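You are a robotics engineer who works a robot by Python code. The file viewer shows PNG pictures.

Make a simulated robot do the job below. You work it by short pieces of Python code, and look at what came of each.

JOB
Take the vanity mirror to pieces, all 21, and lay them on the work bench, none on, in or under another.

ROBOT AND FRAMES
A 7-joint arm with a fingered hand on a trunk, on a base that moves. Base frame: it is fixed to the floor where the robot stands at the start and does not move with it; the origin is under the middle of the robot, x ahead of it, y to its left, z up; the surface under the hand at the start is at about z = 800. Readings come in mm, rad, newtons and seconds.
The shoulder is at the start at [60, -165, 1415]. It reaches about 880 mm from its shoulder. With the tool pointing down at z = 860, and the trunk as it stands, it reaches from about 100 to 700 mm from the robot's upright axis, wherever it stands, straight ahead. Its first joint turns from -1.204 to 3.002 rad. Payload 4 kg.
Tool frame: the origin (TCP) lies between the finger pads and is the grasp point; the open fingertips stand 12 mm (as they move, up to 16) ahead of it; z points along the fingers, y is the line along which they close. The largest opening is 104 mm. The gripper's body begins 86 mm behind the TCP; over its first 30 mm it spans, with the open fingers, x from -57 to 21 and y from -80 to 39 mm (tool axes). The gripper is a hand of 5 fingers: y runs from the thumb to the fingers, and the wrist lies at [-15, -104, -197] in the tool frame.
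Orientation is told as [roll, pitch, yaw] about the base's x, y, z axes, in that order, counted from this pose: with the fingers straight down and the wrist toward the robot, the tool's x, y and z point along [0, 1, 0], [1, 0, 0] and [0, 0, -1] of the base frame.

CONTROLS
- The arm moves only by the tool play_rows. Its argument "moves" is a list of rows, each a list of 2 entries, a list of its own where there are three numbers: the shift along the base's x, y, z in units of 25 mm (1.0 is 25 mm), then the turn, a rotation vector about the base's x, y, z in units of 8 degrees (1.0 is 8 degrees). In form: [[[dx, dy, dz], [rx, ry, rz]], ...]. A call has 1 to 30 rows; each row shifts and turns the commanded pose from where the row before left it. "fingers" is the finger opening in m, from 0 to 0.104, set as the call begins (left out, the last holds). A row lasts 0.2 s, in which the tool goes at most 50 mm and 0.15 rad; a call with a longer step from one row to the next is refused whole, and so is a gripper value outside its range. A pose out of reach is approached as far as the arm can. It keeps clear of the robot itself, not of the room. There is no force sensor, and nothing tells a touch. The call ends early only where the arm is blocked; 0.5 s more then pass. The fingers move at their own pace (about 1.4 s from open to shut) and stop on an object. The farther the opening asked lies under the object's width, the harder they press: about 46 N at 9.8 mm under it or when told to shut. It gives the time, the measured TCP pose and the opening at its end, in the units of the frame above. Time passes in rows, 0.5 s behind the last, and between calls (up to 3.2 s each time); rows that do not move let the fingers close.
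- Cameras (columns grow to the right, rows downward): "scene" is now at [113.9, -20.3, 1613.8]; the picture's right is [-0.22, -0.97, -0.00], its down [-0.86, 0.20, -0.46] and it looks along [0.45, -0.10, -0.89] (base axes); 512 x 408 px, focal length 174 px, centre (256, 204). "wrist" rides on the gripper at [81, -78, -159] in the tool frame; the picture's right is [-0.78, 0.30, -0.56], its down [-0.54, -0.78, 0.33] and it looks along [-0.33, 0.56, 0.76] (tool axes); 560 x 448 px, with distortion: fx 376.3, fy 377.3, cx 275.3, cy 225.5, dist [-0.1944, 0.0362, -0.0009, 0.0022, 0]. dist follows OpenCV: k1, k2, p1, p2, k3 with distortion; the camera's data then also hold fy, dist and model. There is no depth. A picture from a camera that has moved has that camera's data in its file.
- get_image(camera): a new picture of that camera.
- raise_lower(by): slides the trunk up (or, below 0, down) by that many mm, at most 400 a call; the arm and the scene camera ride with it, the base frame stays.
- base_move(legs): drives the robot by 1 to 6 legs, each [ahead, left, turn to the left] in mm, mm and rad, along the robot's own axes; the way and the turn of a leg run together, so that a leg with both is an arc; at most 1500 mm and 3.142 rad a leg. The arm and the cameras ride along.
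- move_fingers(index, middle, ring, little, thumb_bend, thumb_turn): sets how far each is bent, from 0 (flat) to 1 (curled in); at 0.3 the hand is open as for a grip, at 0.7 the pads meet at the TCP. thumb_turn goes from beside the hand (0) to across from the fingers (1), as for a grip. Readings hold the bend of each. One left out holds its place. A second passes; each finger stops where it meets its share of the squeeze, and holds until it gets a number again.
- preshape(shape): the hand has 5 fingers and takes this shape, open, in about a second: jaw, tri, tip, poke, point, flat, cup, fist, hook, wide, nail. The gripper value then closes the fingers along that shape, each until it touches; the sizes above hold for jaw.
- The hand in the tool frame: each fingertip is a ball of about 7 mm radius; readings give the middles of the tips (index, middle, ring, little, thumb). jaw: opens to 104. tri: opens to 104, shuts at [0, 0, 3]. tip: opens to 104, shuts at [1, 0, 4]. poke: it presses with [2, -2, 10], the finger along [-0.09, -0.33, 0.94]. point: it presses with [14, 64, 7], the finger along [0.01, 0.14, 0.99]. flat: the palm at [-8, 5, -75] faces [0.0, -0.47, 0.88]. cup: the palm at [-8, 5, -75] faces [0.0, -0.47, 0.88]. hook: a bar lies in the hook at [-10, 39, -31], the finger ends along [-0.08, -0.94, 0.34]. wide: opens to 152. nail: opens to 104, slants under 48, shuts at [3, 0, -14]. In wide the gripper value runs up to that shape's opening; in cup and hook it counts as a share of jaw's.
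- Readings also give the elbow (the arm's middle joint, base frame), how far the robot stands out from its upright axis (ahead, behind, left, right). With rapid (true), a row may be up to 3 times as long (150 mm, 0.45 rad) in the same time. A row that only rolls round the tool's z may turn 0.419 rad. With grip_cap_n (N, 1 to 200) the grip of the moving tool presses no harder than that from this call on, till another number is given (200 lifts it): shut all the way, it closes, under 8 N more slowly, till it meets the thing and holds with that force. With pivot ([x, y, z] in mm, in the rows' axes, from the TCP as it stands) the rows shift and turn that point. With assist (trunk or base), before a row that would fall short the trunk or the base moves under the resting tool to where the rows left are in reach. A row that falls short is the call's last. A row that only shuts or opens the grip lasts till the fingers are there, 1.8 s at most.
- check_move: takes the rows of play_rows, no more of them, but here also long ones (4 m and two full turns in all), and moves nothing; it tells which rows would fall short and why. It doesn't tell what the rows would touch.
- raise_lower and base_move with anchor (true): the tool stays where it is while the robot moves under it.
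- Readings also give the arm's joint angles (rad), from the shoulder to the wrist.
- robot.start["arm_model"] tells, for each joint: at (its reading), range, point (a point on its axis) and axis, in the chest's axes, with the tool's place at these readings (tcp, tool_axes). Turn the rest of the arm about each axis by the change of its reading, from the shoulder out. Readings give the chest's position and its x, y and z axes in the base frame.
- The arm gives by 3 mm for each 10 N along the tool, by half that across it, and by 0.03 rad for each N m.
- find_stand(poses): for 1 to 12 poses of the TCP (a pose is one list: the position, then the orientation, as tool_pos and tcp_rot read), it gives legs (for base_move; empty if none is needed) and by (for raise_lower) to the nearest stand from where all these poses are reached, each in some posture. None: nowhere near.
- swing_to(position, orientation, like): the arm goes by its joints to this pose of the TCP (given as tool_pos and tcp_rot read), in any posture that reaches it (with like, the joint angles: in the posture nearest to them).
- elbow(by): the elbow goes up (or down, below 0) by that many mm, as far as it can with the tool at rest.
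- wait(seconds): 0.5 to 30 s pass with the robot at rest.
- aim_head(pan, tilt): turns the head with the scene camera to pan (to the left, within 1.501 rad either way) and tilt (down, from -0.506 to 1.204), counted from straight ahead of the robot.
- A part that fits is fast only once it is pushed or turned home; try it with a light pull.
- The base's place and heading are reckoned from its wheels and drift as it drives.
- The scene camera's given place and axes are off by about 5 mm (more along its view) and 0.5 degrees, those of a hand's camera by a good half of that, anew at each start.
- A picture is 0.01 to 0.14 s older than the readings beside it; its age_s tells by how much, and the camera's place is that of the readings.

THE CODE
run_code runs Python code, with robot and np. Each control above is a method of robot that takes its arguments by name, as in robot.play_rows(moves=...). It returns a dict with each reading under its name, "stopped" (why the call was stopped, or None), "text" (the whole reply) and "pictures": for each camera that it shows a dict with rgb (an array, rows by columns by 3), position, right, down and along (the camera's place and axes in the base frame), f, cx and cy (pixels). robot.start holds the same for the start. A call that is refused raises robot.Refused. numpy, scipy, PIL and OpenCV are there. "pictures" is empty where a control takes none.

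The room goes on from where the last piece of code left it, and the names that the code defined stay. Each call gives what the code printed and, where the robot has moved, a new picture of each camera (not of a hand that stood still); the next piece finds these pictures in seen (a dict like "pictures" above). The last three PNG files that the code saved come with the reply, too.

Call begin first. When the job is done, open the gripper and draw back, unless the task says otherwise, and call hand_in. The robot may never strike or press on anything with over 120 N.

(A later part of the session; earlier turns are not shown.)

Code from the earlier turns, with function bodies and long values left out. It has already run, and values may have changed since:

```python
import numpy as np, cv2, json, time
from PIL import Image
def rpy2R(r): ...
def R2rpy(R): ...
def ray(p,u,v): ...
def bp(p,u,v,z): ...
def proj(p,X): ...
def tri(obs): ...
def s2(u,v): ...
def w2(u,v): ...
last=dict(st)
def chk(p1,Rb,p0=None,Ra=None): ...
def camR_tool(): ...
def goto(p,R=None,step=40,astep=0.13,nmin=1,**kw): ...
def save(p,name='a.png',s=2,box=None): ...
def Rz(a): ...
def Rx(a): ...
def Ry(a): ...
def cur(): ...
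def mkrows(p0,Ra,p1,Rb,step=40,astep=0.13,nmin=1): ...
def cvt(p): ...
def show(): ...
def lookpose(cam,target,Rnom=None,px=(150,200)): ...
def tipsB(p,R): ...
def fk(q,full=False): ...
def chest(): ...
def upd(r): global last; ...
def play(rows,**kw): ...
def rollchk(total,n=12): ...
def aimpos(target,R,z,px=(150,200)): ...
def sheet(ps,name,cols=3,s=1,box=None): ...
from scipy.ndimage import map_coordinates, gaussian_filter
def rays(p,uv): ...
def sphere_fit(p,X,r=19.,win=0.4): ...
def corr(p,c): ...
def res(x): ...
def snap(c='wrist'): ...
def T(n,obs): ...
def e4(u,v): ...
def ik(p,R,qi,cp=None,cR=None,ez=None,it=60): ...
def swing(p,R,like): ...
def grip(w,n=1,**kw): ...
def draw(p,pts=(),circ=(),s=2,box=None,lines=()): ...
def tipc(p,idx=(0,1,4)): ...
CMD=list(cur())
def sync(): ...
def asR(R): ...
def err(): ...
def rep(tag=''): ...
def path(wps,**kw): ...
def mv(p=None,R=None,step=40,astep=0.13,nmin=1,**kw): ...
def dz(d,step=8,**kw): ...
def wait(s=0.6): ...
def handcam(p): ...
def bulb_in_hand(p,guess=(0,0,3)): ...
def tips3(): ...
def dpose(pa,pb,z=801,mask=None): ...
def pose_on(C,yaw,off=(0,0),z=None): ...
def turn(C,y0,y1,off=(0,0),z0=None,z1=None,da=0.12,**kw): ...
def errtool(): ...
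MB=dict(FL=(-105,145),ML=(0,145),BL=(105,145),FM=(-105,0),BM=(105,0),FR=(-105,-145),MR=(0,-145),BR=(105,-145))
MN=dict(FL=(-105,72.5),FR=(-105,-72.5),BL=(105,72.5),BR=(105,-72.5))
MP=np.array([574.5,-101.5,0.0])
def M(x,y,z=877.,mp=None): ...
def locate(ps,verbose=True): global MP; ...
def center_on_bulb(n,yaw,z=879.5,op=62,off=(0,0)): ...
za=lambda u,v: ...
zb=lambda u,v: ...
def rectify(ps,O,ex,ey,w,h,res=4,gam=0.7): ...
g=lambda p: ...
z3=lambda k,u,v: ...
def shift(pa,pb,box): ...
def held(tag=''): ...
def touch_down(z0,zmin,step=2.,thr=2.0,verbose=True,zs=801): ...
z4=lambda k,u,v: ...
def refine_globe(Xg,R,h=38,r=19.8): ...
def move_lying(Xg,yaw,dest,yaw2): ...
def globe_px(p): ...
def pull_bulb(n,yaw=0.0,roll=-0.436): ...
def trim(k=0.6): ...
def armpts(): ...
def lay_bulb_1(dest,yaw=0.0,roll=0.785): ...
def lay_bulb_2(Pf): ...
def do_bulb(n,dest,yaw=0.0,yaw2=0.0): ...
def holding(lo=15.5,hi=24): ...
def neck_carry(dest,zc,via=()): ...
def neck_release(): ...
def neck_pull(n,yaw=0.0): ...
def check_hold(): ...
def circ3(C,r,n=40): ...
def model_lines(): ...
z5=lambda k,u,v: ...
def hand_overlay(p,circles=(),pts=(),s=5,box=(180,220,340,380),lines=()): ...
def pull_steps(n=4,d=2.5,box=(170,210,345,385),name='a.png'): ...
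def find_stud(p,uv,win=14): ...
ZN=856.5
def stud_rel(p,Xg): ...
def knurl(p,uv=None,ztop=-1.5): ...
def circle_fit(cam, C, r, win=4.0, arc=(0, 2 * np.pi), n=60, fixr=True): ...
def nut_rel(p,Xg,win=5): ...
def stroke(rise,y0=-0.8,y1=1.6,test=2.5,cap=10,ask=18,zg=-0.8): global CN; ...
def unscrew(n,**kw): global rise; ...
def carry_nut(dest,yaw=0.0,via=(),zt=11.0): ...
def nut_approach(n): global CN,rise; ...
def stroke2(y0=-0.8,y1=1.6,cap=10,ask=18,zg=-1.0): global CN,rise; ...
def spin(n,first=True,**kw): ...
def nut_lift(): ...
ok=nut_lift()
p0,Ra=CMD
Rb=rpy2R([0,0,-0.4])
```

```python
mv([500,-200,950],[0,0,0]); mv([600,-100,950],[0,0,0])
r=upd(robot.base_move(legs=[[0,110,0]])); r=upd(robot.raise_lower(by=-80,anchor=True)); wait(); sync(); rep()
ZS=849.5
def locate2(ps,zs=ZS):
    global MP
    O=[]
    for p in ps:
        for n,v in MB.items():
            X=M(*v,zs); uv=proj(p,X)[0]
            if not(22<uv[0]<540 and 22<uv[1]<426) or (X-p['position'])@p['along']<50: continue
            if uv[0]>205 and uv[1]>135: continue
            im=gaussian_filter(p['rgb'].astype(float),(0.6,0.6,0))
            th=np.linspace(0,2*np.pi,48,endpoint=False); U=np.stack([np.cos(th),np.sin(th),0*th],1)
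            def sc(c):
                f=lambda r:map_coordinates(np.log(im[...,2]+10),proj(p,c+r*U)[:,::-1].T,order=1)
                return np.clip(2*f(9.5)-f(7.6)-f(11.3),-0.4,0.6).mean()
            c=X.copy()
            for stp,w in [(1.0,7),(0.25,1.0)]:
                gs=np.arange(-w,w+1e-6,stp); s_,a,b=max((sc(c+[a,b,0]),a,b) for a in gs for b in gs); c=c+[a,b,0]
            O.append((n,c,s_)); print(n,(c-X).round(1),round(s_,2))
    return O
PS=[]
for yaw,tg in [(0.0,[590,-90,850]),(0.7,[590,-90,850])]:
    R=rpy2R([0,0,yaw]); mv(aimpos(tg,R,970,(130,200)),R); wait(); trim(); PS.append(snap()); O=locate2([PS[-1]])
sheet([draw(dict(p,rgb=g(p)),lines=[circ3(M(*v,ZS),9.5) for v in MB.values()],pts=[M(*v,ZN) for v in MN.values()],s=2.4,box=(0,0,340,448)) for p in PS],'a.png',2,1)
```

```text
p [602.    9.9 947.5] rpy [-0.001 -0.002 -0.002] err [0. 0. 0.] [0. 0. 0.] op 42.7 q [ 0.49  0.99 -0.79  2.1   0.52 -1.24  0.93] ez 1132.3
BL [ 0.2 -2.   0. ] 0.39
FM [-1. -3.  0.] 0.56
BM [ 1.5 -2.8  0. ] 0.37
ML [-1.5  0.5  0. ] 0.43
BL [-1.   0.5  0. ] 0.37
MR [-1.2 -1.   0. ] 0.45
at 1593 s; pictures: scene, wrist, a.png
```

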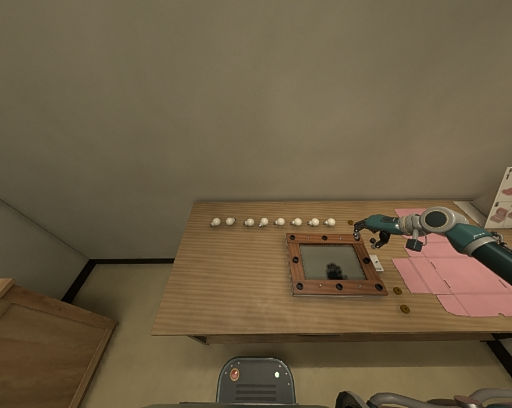

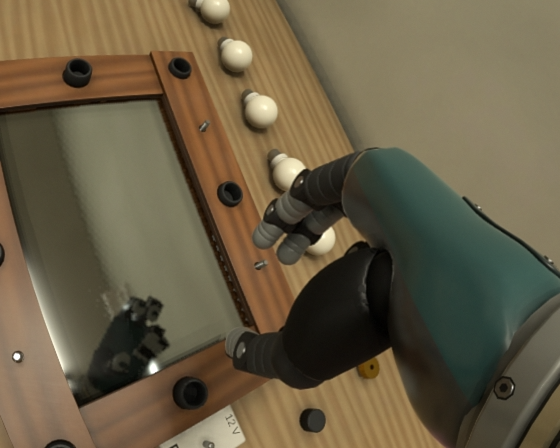

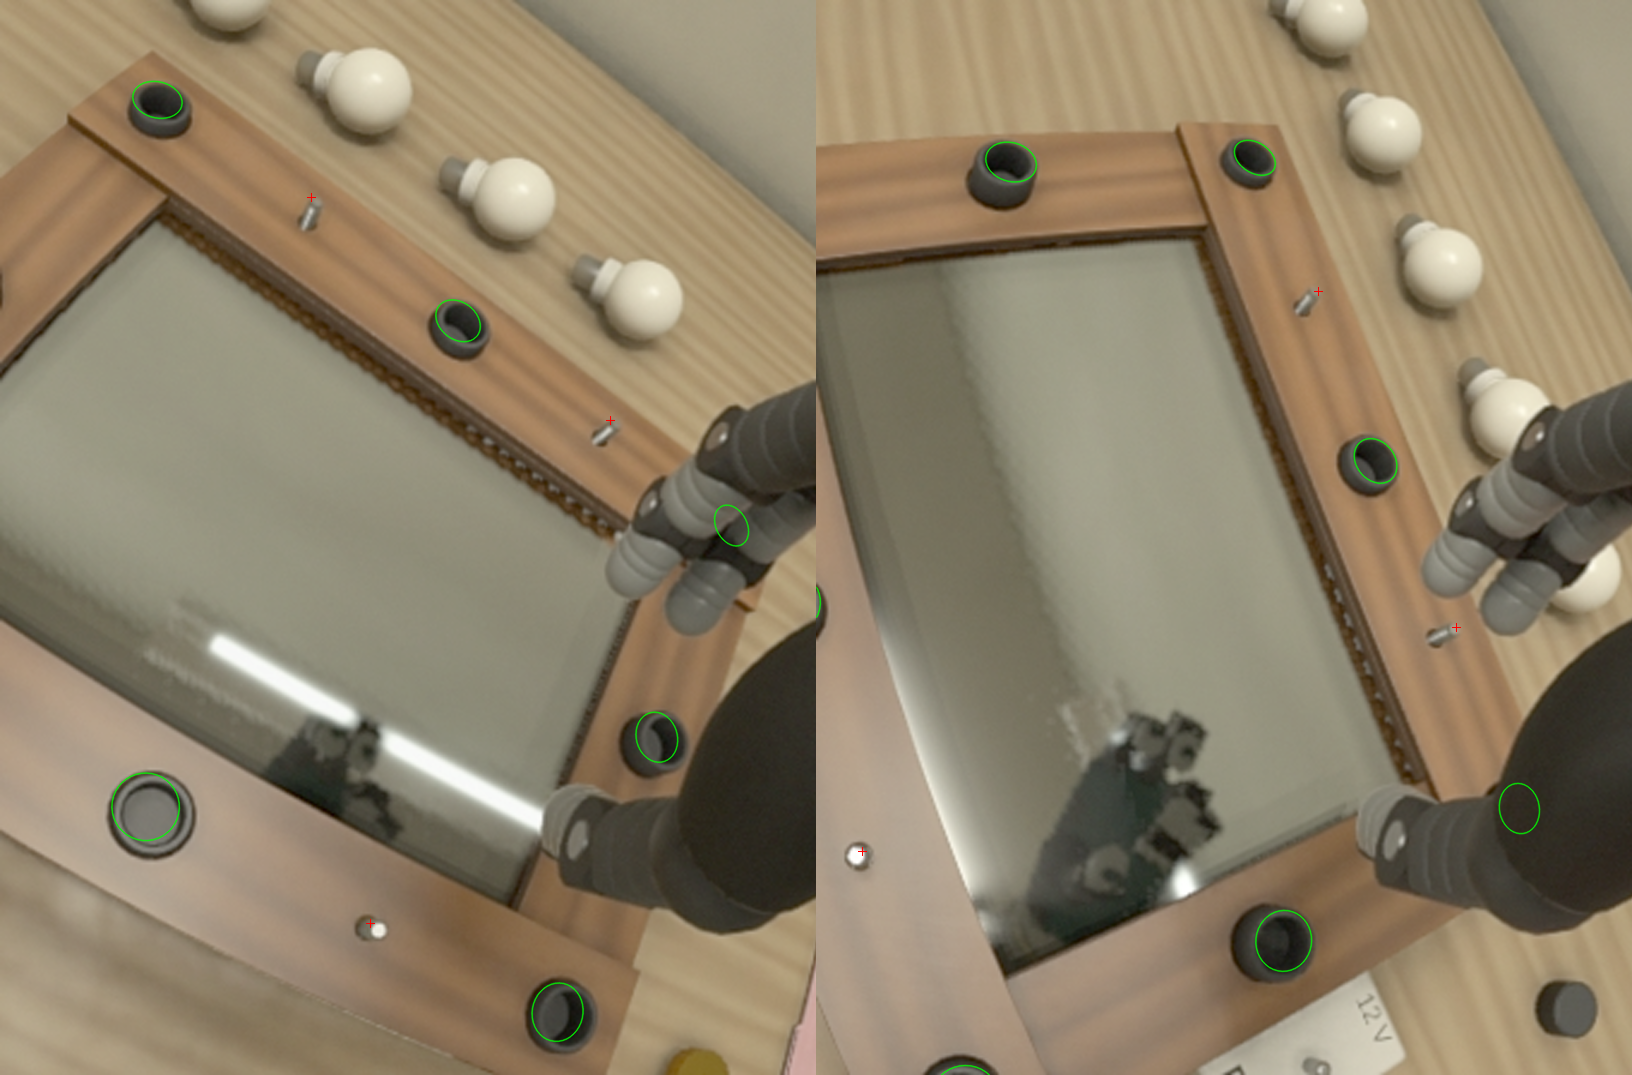

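```python
MP=MP+[-0.4,-1.3,0]
z6=lambda k,u,v:((u-816*k+.5)/2.4-.5,(v+.5)/2.4-.5)
def toM(X): 
    c,s=np.cos(MP[2]),np.sin(MP[2]); d=X[:2]-MP[:2]; return np.array([c*d[0]+s*d[1],-s*d[0]+c*d[1]]).round(1)
for uv in [(69,120),(152,52),(168,195),(638,970)]: print(toM(bp(PS[0],*z6(0,*uv),843)))
for uv in [(1179,124),(1279,125)]: print(toM(bp(PS[1],*z6(1,*uv),843)))
def socket_rel(p,Xg,zs=ZS):
    h=handcam(p); X=CMD[1].T@(np.array([Xg[0],Xg[1],zs])-CMD[0])
    im=np.log(gaussian_filter(p['rgb'].astype(float),(0.6,0.6,0))[...,2]+10)
    th=np.linspace(0,2*np.pi,48,endpoint=False); U=np.stack([np.cos(th),np.sin(th),0*th],1)
    def sc(c):
        f=lambda r:map_coordinates(im,proj(h,c+r*U)[:,::-1].T,order=1)
        return np.clip(2*f(9.5)-f(7.6)-f(11.3),-0.4,0.6).mean()
    c=X.copy()
    for stp,w in [(1.0,5),(0.25,1.0)]:
        gs=np.arange(-w,w+1e-6,stp); s_,a,b=max((sc(c+[a,b,0]),a,b) for a in gs for b in gs); c=c+[a,b,0]
    return CMD[0]+CMD[1]@c,c,s_
X=M(105,0,ZS); yaw=MP[2]
mv([X[0],X[1],900],[0,0,yaw],fingers=0.066); wait(); trim(); mv([X[0],X[1],865],step=10); wait(); trim(0.4); rep()
p=snap(); X1,c,s=socket_rel(p,X); print(X1-X,s)
mv([X1[0],X1[1],846],step=6); wait(); ref=snap(); z0=846
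for z in [843.5,842,840.5,839,837.5]:
    mv([X1[0],X1[1],z],step=3); p=snap(); d=dpose(ref,p,815)[0]; print(z,last['tool_pos'][2],d)
    if d[2]-(z-z0)>1.3: break
save(g(p),'a.png',3,(120,170,360,410))
```

```text
[ 77.9 165.7]
[129.1 167.6]
[ 76.9 116.8]
[ -79.6 -172.1]
[ 79.3 169.6]
[129.6 170.5]
 p [ 685.8 -105.2  866.1] rpy [-0.001  0.003 -0.025] err [-0.1 -0.5  0.7] [-0.     0.001 -0.002] op 66.5 q [ 0.44  0.9  -0.65  1.57  0.66 -0.9   0.52] ez 1105.8
[-0.476  1.011  0.   ] 0.3921481945967123
843.5 843.1 [-0.03 -0.05 -2.07]
842 843.1 [ 0.04 -0.06 -3.35]
840.5 842.9 [ 0.06  0.07 -2.87]
at 1601 s; pictures: scene, wrist, a.png
```

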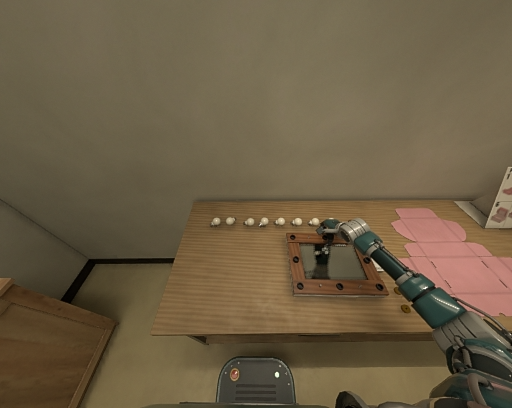

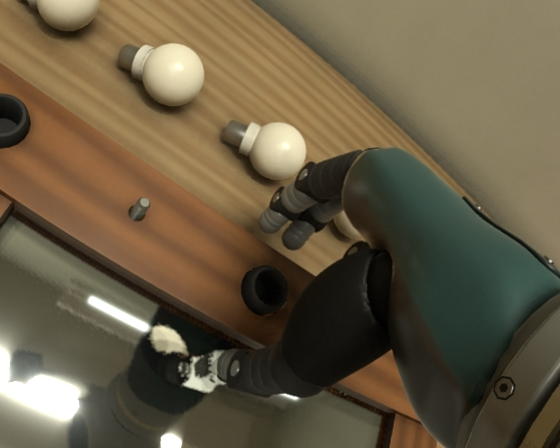

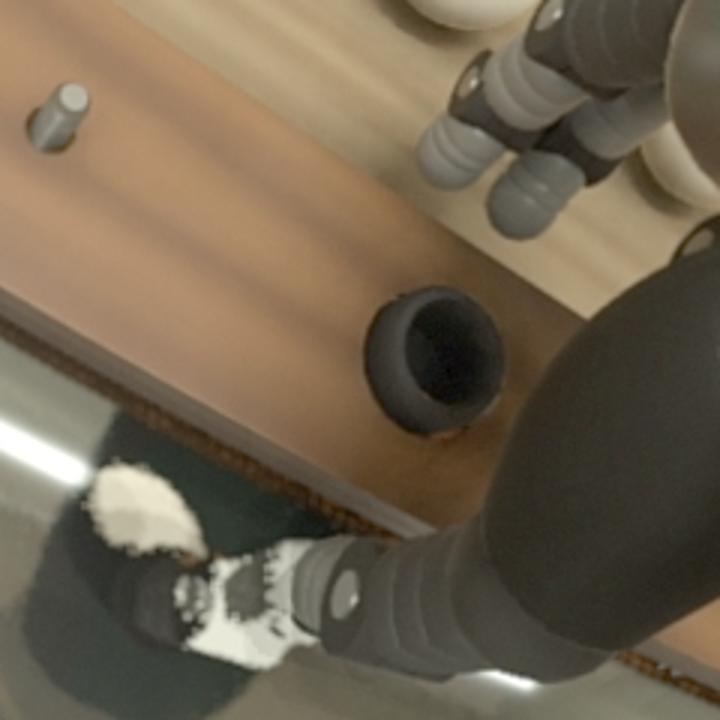

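```python
mv([X1[0],X1[1],843.0],step=3); grip(55,grip_cap_n=18); grip(41,n=2,grip_cap_n=18); wait(); print(errtool(),tips3(),last['opening'])
pull_steps(4,2.5,box=(0,90,340,400))
```

```text
(array([ 0.3, -1.1,  0.9]), np.float64(-1.6)) [[8.2, 28.2, 4.3], [-9.4, 27.9, 4.0], [-0.5, -32.2, 3.0]] 43.0
0 1.1 (array([-0.2, -0.5,  2.3]), np.float64(-1.6)) [[8.2, 28.2, 4.3], [-8.2, 28.2, 4.8], [-0.5, -32.2, 3.0]] 43.0
1 4.3 (array([-1.1, -0.1,  1.6]), np.float64(-1.6)) [[8.2, 28.2, 4.3], [-8.2, 28.2, 4.8], [-0.5, -32.2, 3.0]] 43.0
2 6.3 (array([-2.2,  0.6,  2.1]), np.float64(-1.6)) [[8.2, 28.2, 4.3], [-8.2, 28.2, 4.8], [-0.5, -32.2, 3.0]] 43.0
3 9.5 (array([0. , 0.1, 1.4]), np.float64(-1.6)) [[8.2, 28.2, 4.3], [-8.2, 28.2, 4.8], [-0.5, -32.2, 3.0]] 43.0
at 1607 s; pictures: scene, wrist
```

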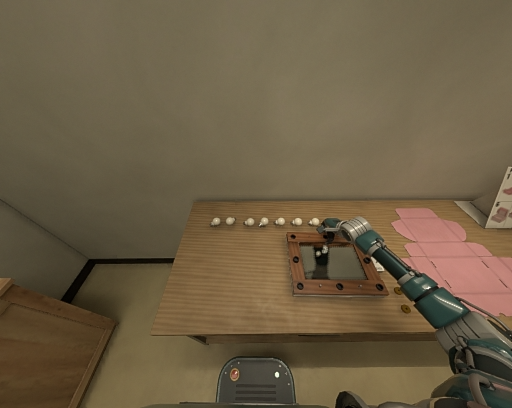

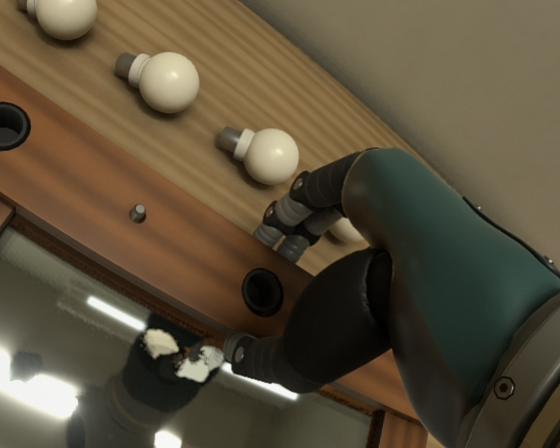

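```python
Pq=[];Sq=[]
for k in range(4):
    dz(6,step=3); print(errtool(),tips3(),last['opening']); Pq.append(snap()); Sq.append(snap('scene'))
sheet([g(p) for p in Pq],'a.png',4,1.3,(0,90,340,400)); sheet([Sq[0],Sq[-1]],'b.png',2,6,(270,205,410,305))
```

```text
(array([-1.2,  0.3, -0.1]), np.float64(-2.6)) [[8.2, 28.2, 4.3], [-8.2, 28.2, 4.8], [-0.5, -32.2, 3.0]] 43.0
(array([ 0. , -0.1,  0.6]), np.float64(-2.6)) [[8.2, 28.2, 4.3], [-8.2, 28.2, 4.8], [-0.5, -32.2, 3.0]] 43.0
(array([-0.6, -0.2,  0.4]), np.float64(-2.6)) [[8.2, 28.2, 4.3], [-9.3, 28.0, 3.9], [-0.5, -32.2, 3.0]] 43.8
(array([-0.4,  0.5,  1.2]), np.float64(-2.6)) [[9.2, 26.8, 4.4], [-9.3, 28.0, 3.9], [0.0, -32.7, 2.9]] 42.4
at 1611 s; pictures: scene, wrist, a.png, b.png
```

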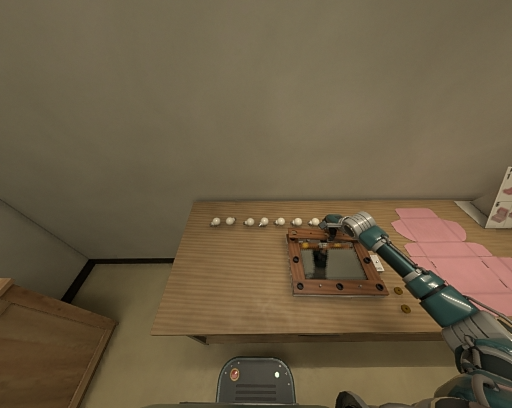

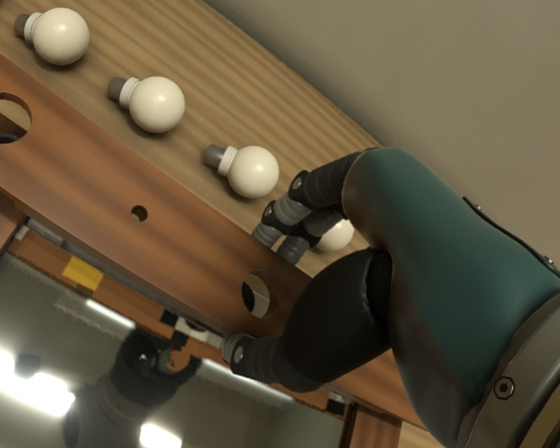

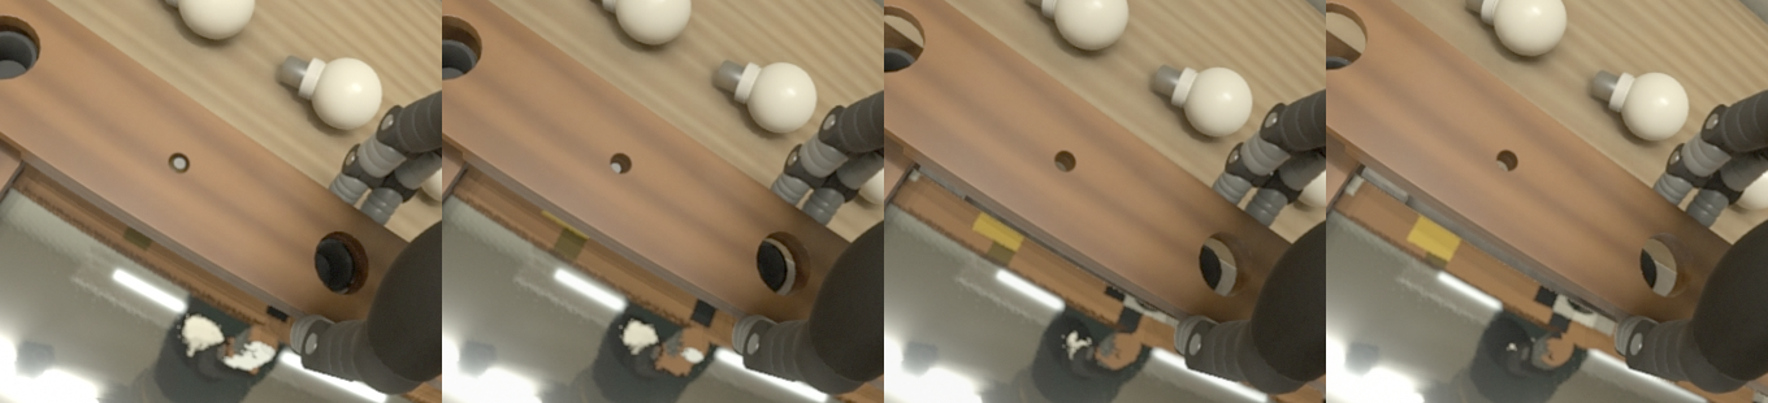

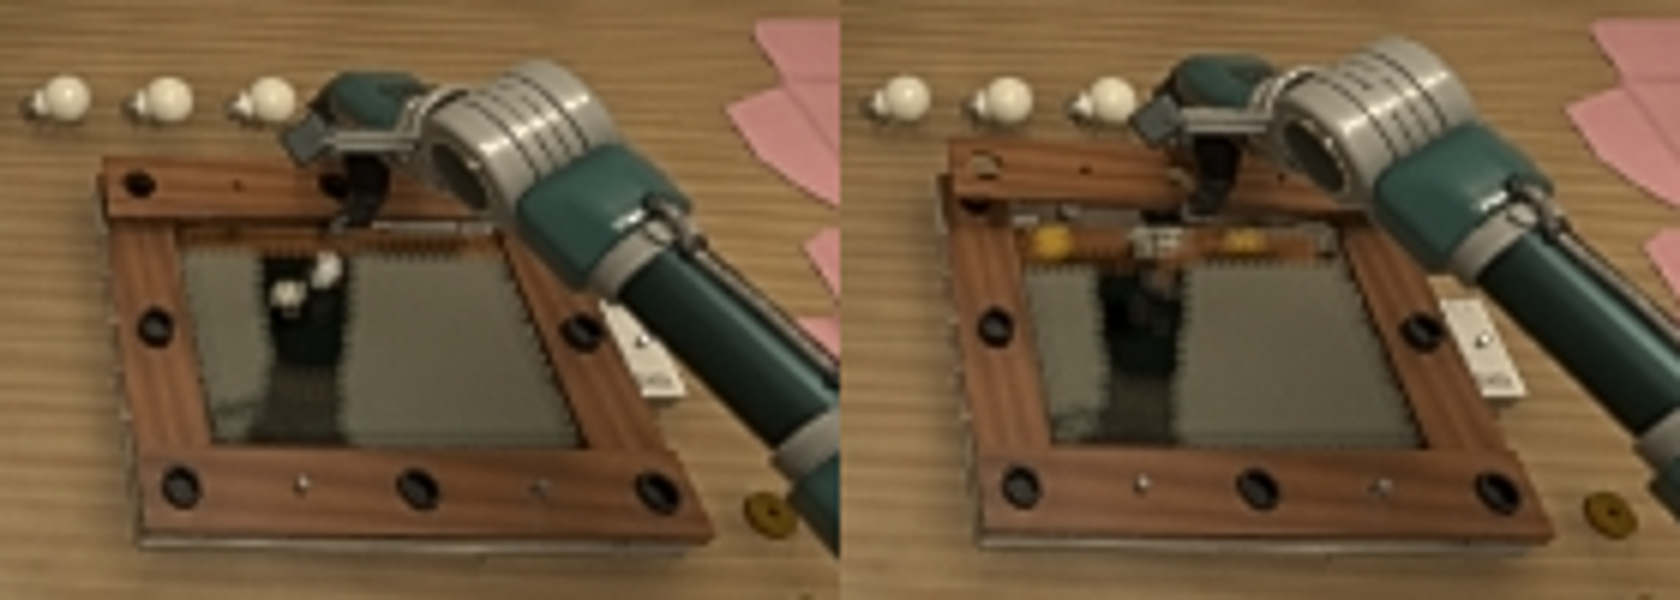

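```python
print(cur()); print(CMD)
dz(22,4)
rep()
ps=snap('scene'); pw=snap('wrist')
save(g(ps),'s.png',3); save(g(pw),'w.png',2)
```

```text
(array([ 685.849, -103.715,  875.8  ]), array([[ 0.026,  1.   , -0.005],
       [ 1.   , -0.026, -0.003],
       [-0.003, -0.005, -1.   ]]))
[array([ 685.377, -103.308,  877.   ]), array([[ 0.023,  1.   , -0.002],
       [ 1.   , -0.023, -0.   ],
       [-0.001, -0.002, -1.   ]])]
 p [ 685.7 -105.3  899.6] rpy [-0.003  0.005 -0.026] err [ 0.3 -2.   0.6] [-0.002  0.004 -0.003] op 42.2 q [ 0.47  0.94 -0.62  1.64  0.7  -0.98  0.53] ez 1114.0
at 1613 s; pictures: scene, wrist, s.png, w.png
```

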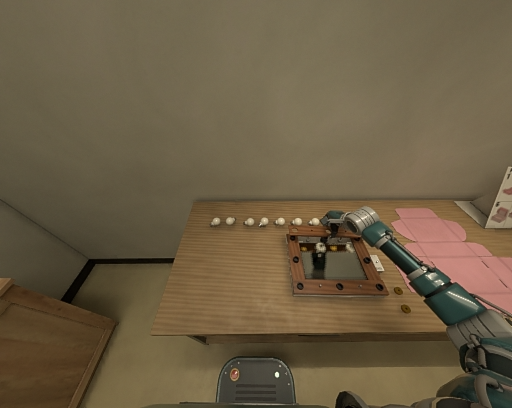

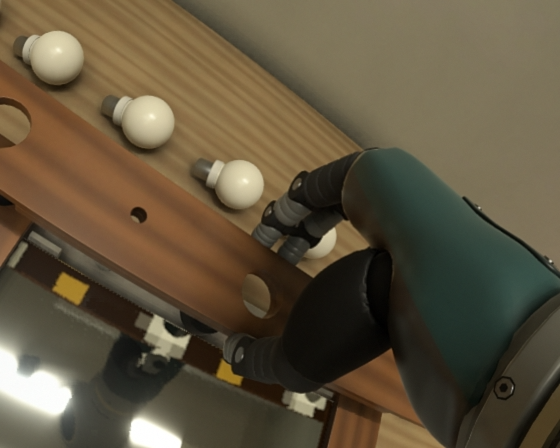

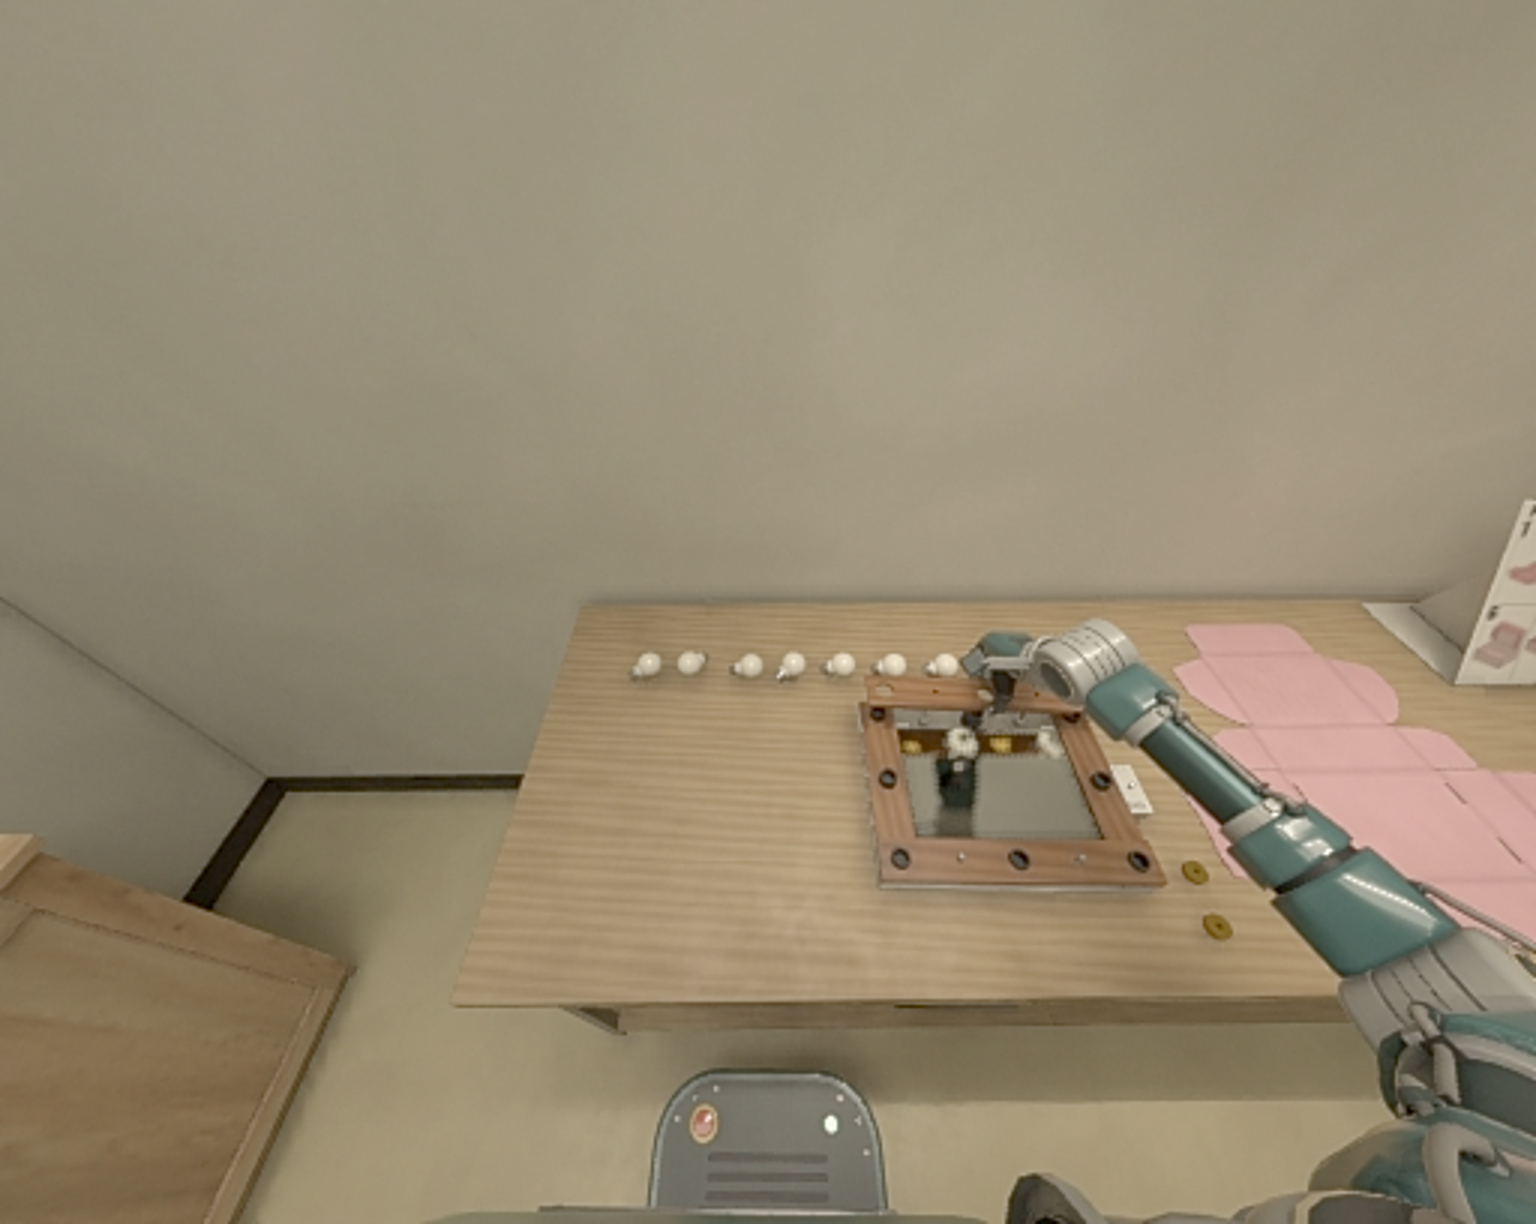

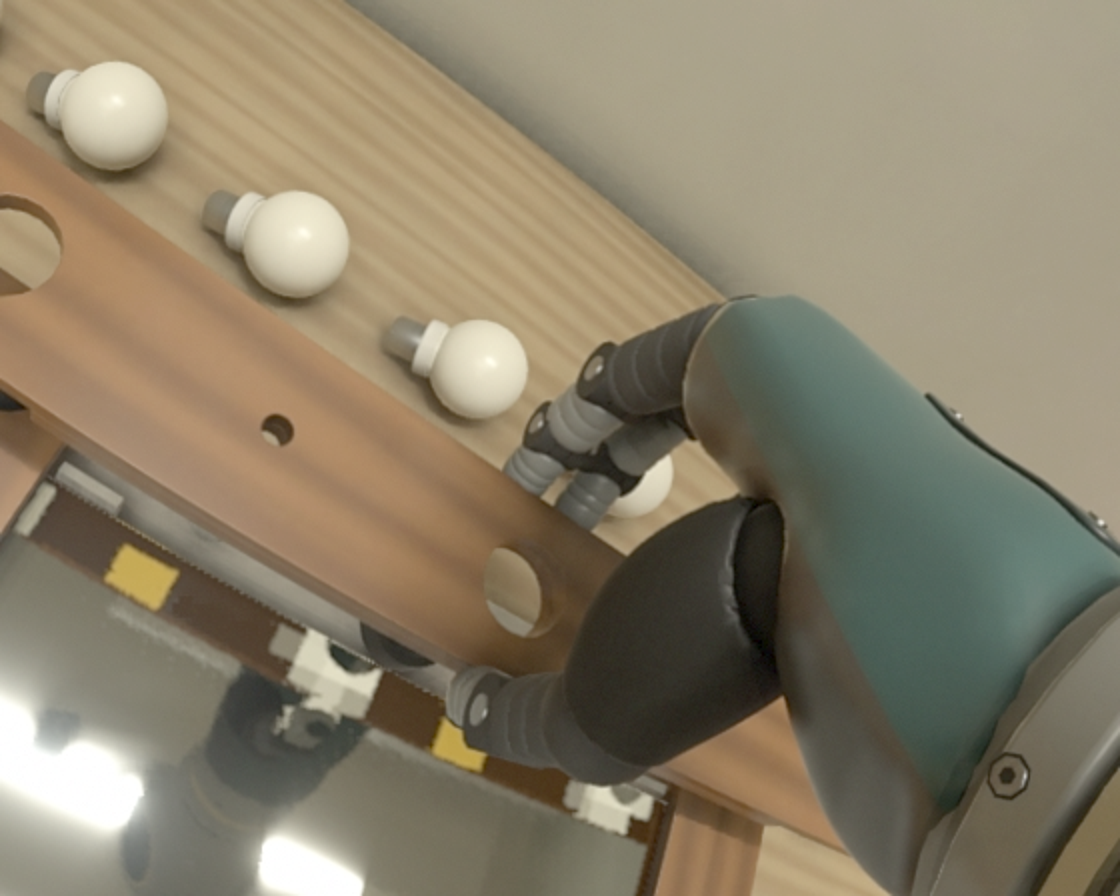

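```python
p,R=cur()
def rail_lines(c,yaw,z,L=340,W=50):
    Rm=Rz(yaw); c=np.array([c[0],c[1],z])
    out=[[c+Rm@[a*W/2,b*L/2,0] for a,b in [(-1,-1),(-1,1),(1,1),(1,-1),(-1,-1)]]]
    th=np.linspace(0,2*np.pi,20)
    for y,r in [(0,14),(145,14),(-145,14),(72.5,4),(-72.5,4)]:
        out.append([c+Rm@[r*np.cos(t),y+r*np.sin(t),0] for t in th])
    return out
L=rail_lines([p[0],p[1]],-0.022,p[2]+0.5)
a=draw(g(pw) if isinstance(g(pw),dict) else pw,lines=L,s=2); Image.fromarray(a).save('w.png')
a=draw(ps,lines=L,s=8,box=(270,200,400,300)); Image.fromarray(a).save('s.png')
Rt=rpy2R([0,0,0])
print(chk([712,280,905],Rt)['text'][:400])
print(chk([712,280,812],Rt,np.array([712,280,905.]),Rt)['text'][:400] if 0 else '')
print(last.keys())
```

```text
every row is in reach
fingertips at the last pose, as now bent (base frame): [[793.0, 27.0, 900.0], [787.0, 9.0, 899.0], [752.0, 6.0, 970.0], [747.0, -5.0, 975.0], [733.0, 39.0, 900.0]]

dict_keys(['stopped', 'text', 'time_s', 'tool_pos', 'tcp_rot', 'opening', 'shape', 'bend', 'fingertips', 'joint angles', 'elbow', "joints allow a turn about the tool's z of", 'trunk travel left (down, up)', 'robot x, y, heading', 'stands out', 'chest position', 'chest axes', 'head pan, tilt', 'pictures', 'bad'])
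at 1613 s; pictures: scene, wrist, w.png, s.png
```

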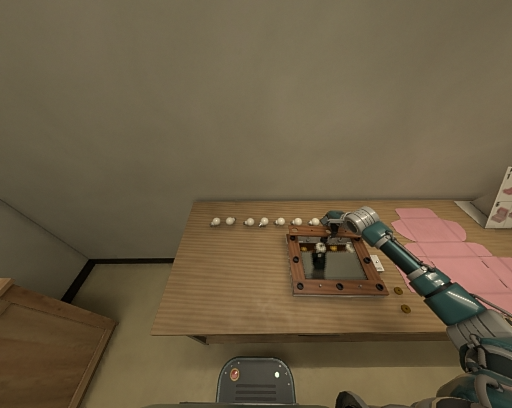

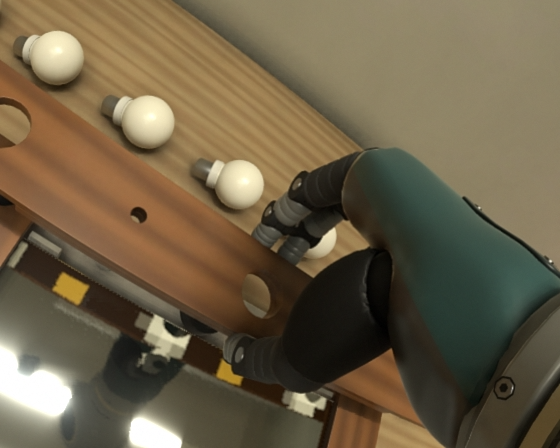

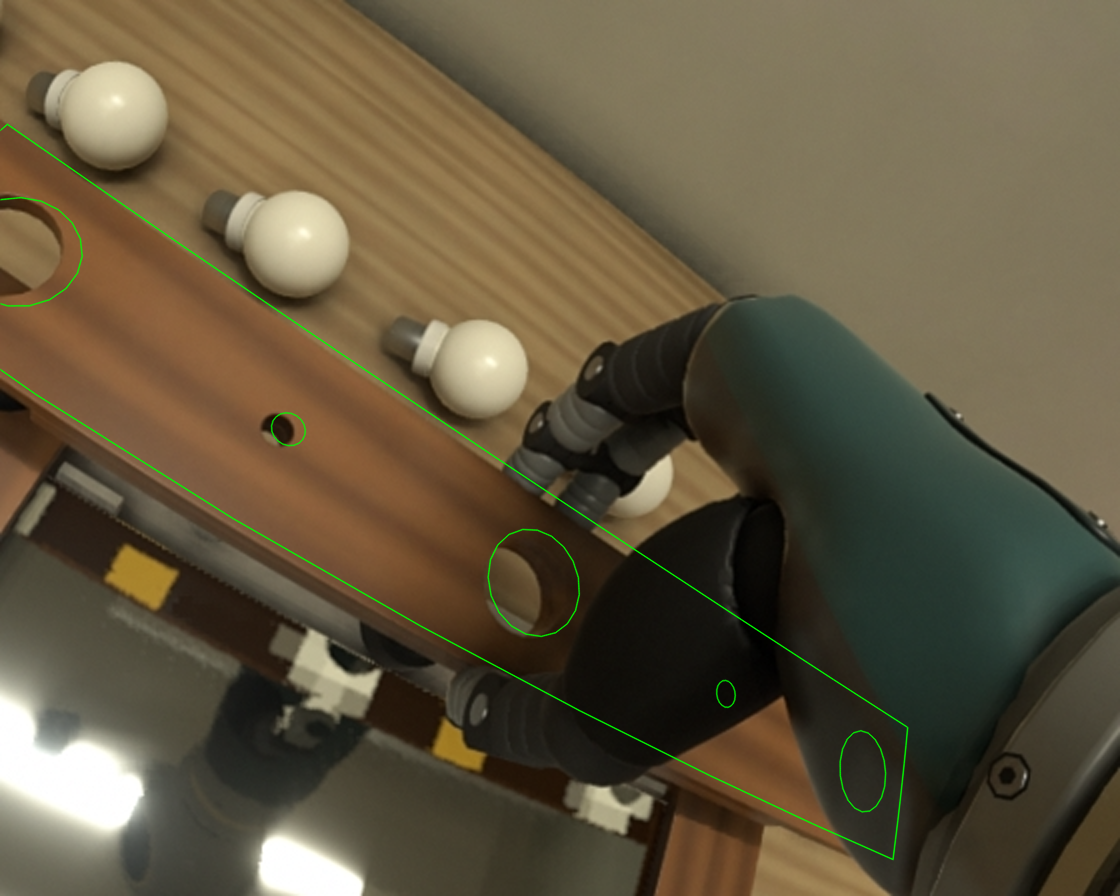

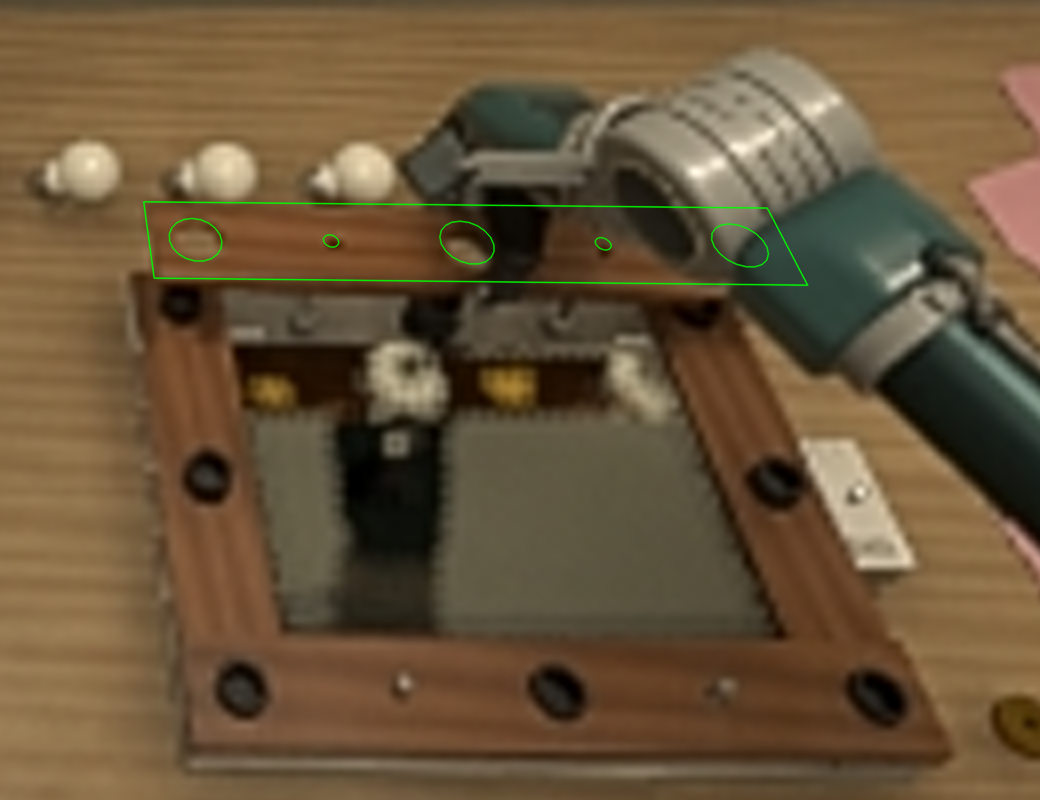

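```python
Rt=rpy2R([0,0,0])
mv([700,290,900],Rt,step=14)
mv([708,290,838],Rt,step=10)
trim(1) if 0 else None
rep()
ps=snap('scene'); pw=snap('wrist')
p,R=cur()
L=rail_lines([p[0],p[1]],0,p[2]+0.5)
Image.fromarray(draw(pw,lines=L,s=2)).save('w.png')
Image.fromarray(draw(ps,lines=L,s=6,box=(150,190,330,300))).save('s.png')
```

```text
p [708.2 289.1 835.7] rpy [ 0.    -0.001 -0.001] err [ 0.2 -0.9 -2.3] [-0.    -0.001 -0.001] op 42.8 q [ 0.66  0.07 -0.98  1.28  0.06 -1.22  0.96] ez 1036.9
at 1621 s; pictures: scene, wrist, w.png, s.png
```

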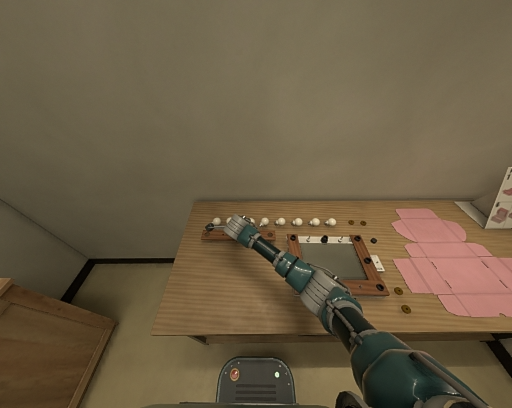

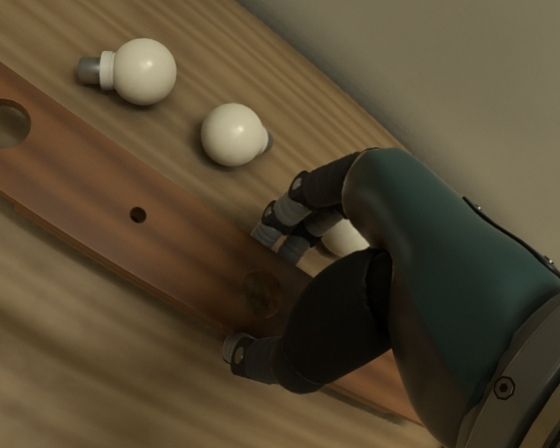

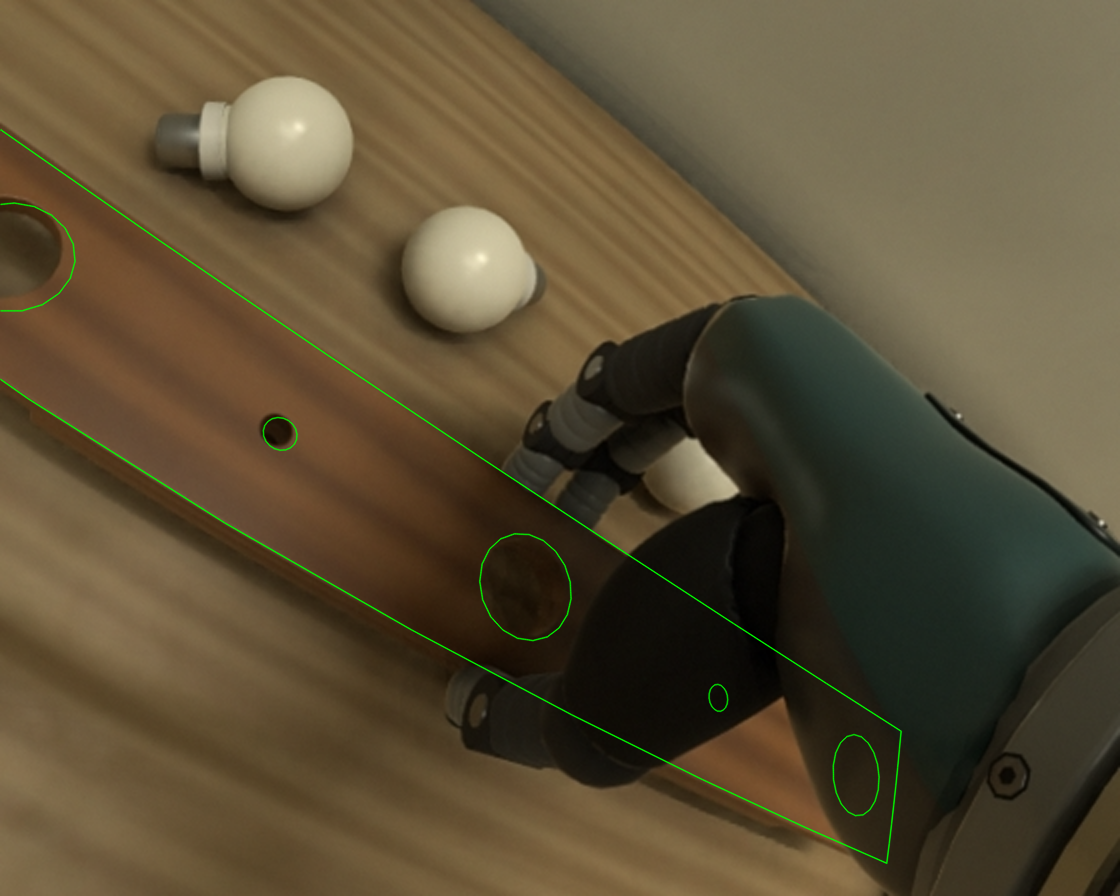

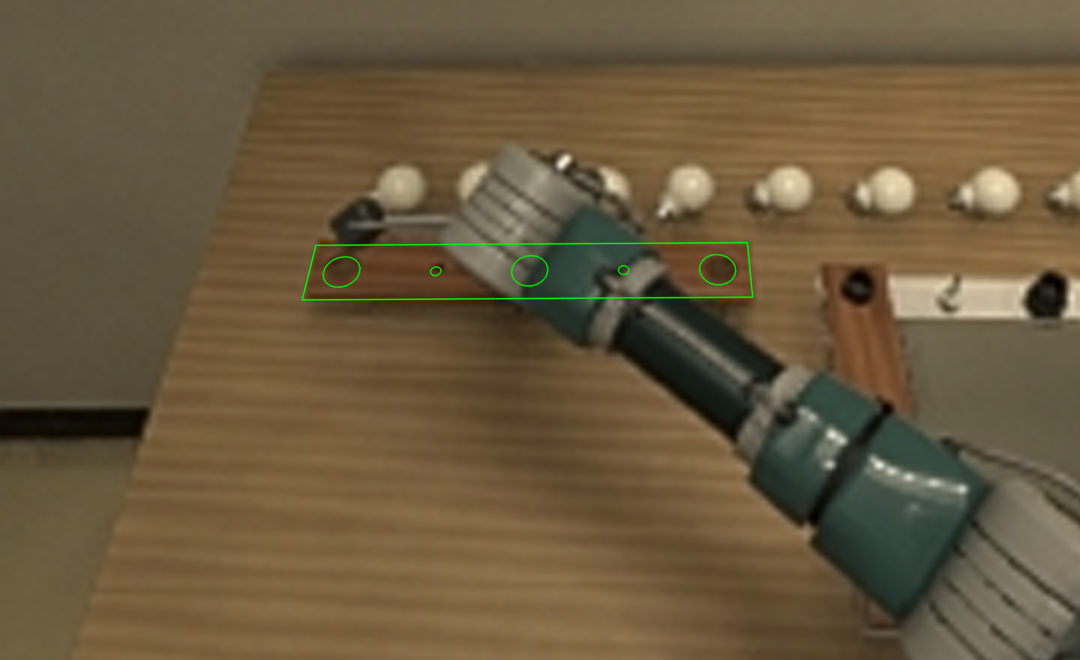

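```python
mv([708,290,819],Rt,step=5); rep()
pa=snap()
for i in range(4):
    dz(-1.5); pb=snap(); print(CMD[0][2],cur()[0].round(1),dpose(pa,pb)); pa=pb
save(g(pb),'w.png',2)
```

```text
p [707.5 290.  818.4] rpy [ 0.    -0.001 -0.001] err [-0.5  0.  -0.6] [-0.    -0.001 -0.001] op 42.7 q [ 0.65  0.06 -0.99  1.23  0.04 -1.17  0.97] ez 1031.3
817.5 [707.5 289.3 815.5] (array([-0.16, -0.46, -2.52]), array([ 6.6, -3.5,  6.3]))
816.0 [707.8 287.9 813.6] (array([-0.2 , -0.79, -0.87]), array([-9.3,  5.6, -6.4]))
814.5 [707.  289.5 812.5] (array([ 0.27,  0.35, -0.57]), array([-3.5,  5.9, -0.2]))
813.0 [707.2 289.6 812.4] (array([ 0.08,  0.17, -0.12]), array([ 0.4, -1. , -0.3]))
at 1626 s; pictures: scene, wrist, w.png
```

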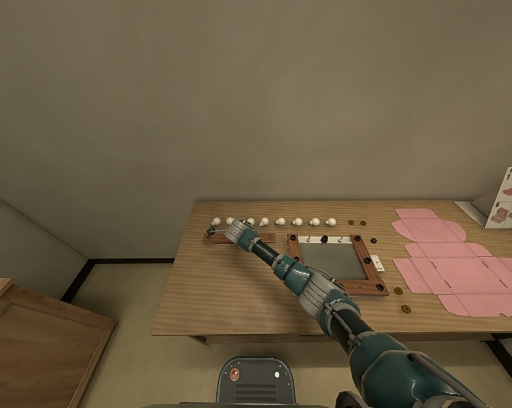

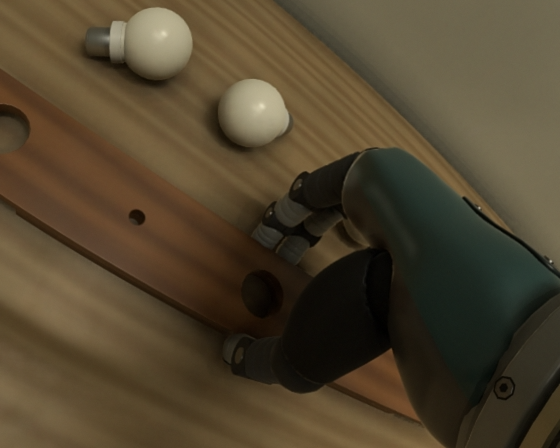

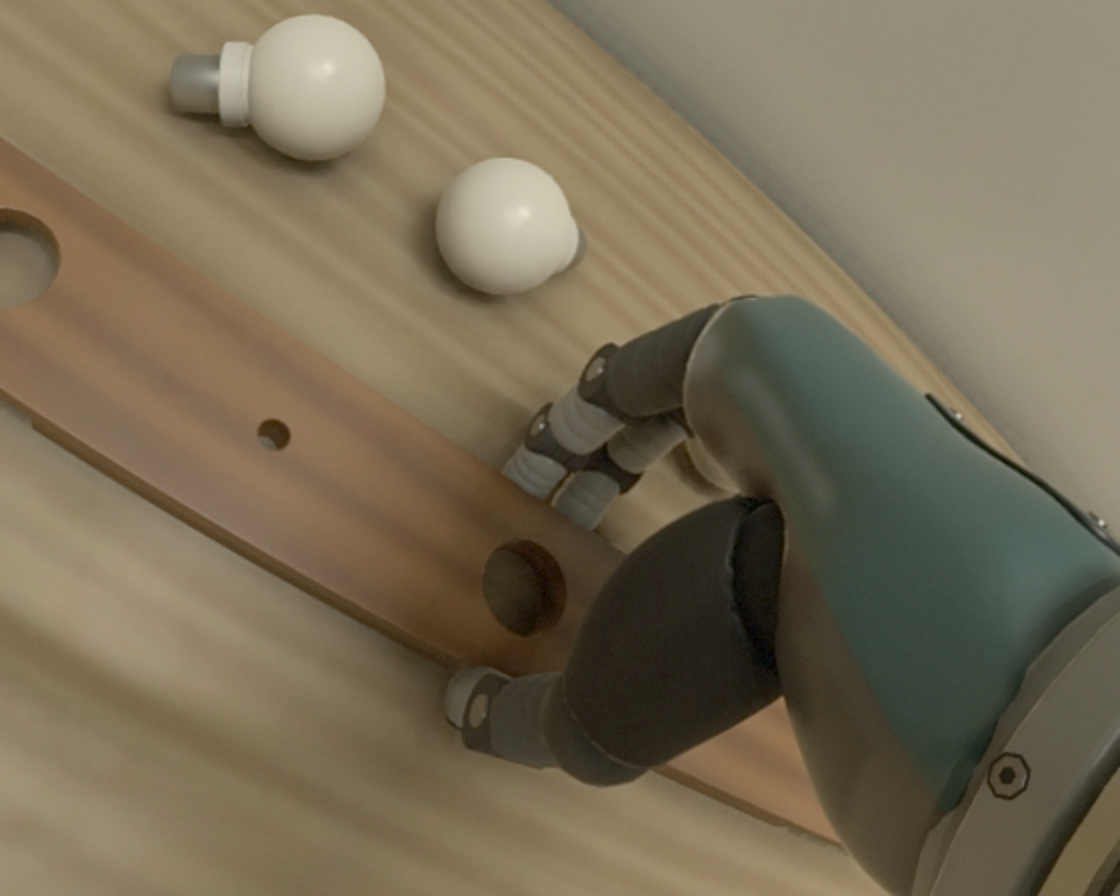

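```python
grip(58,3); dz(25,6); dz(70,20)
grip(68,1)
Rm=rpy2R([0,0,MP[2]])
c=M(-105,0,900)
path([([560,50,930],Rm),(c,Rm)]); rep()
pw=snap(); ps=snap('scene')
L=rail_lines(c[:2],MP[2],844)
Image.fromarray(draw(dict(pw,rgb=g(pw)),lines=L,s=2)).save('w.png')
Image.fromarray(draw(dict(ps,rgb=g(ps)),lines=L,s=6,box=(180,190,420,330))).save('s.png')
```

```text
p [ 475.3 -101.2  898.8] rpy [-0.003  0.    -0.016] err [-0.6 -1.5 -1.2] [-0.003  0.     0.006] op 66.9 q [-0.28  1.56 -0.49  2.25  0.23 -0.71  1.39] ez 1276.7
at 1635 s; pictures: scene, wrist, w.png, s.png
```

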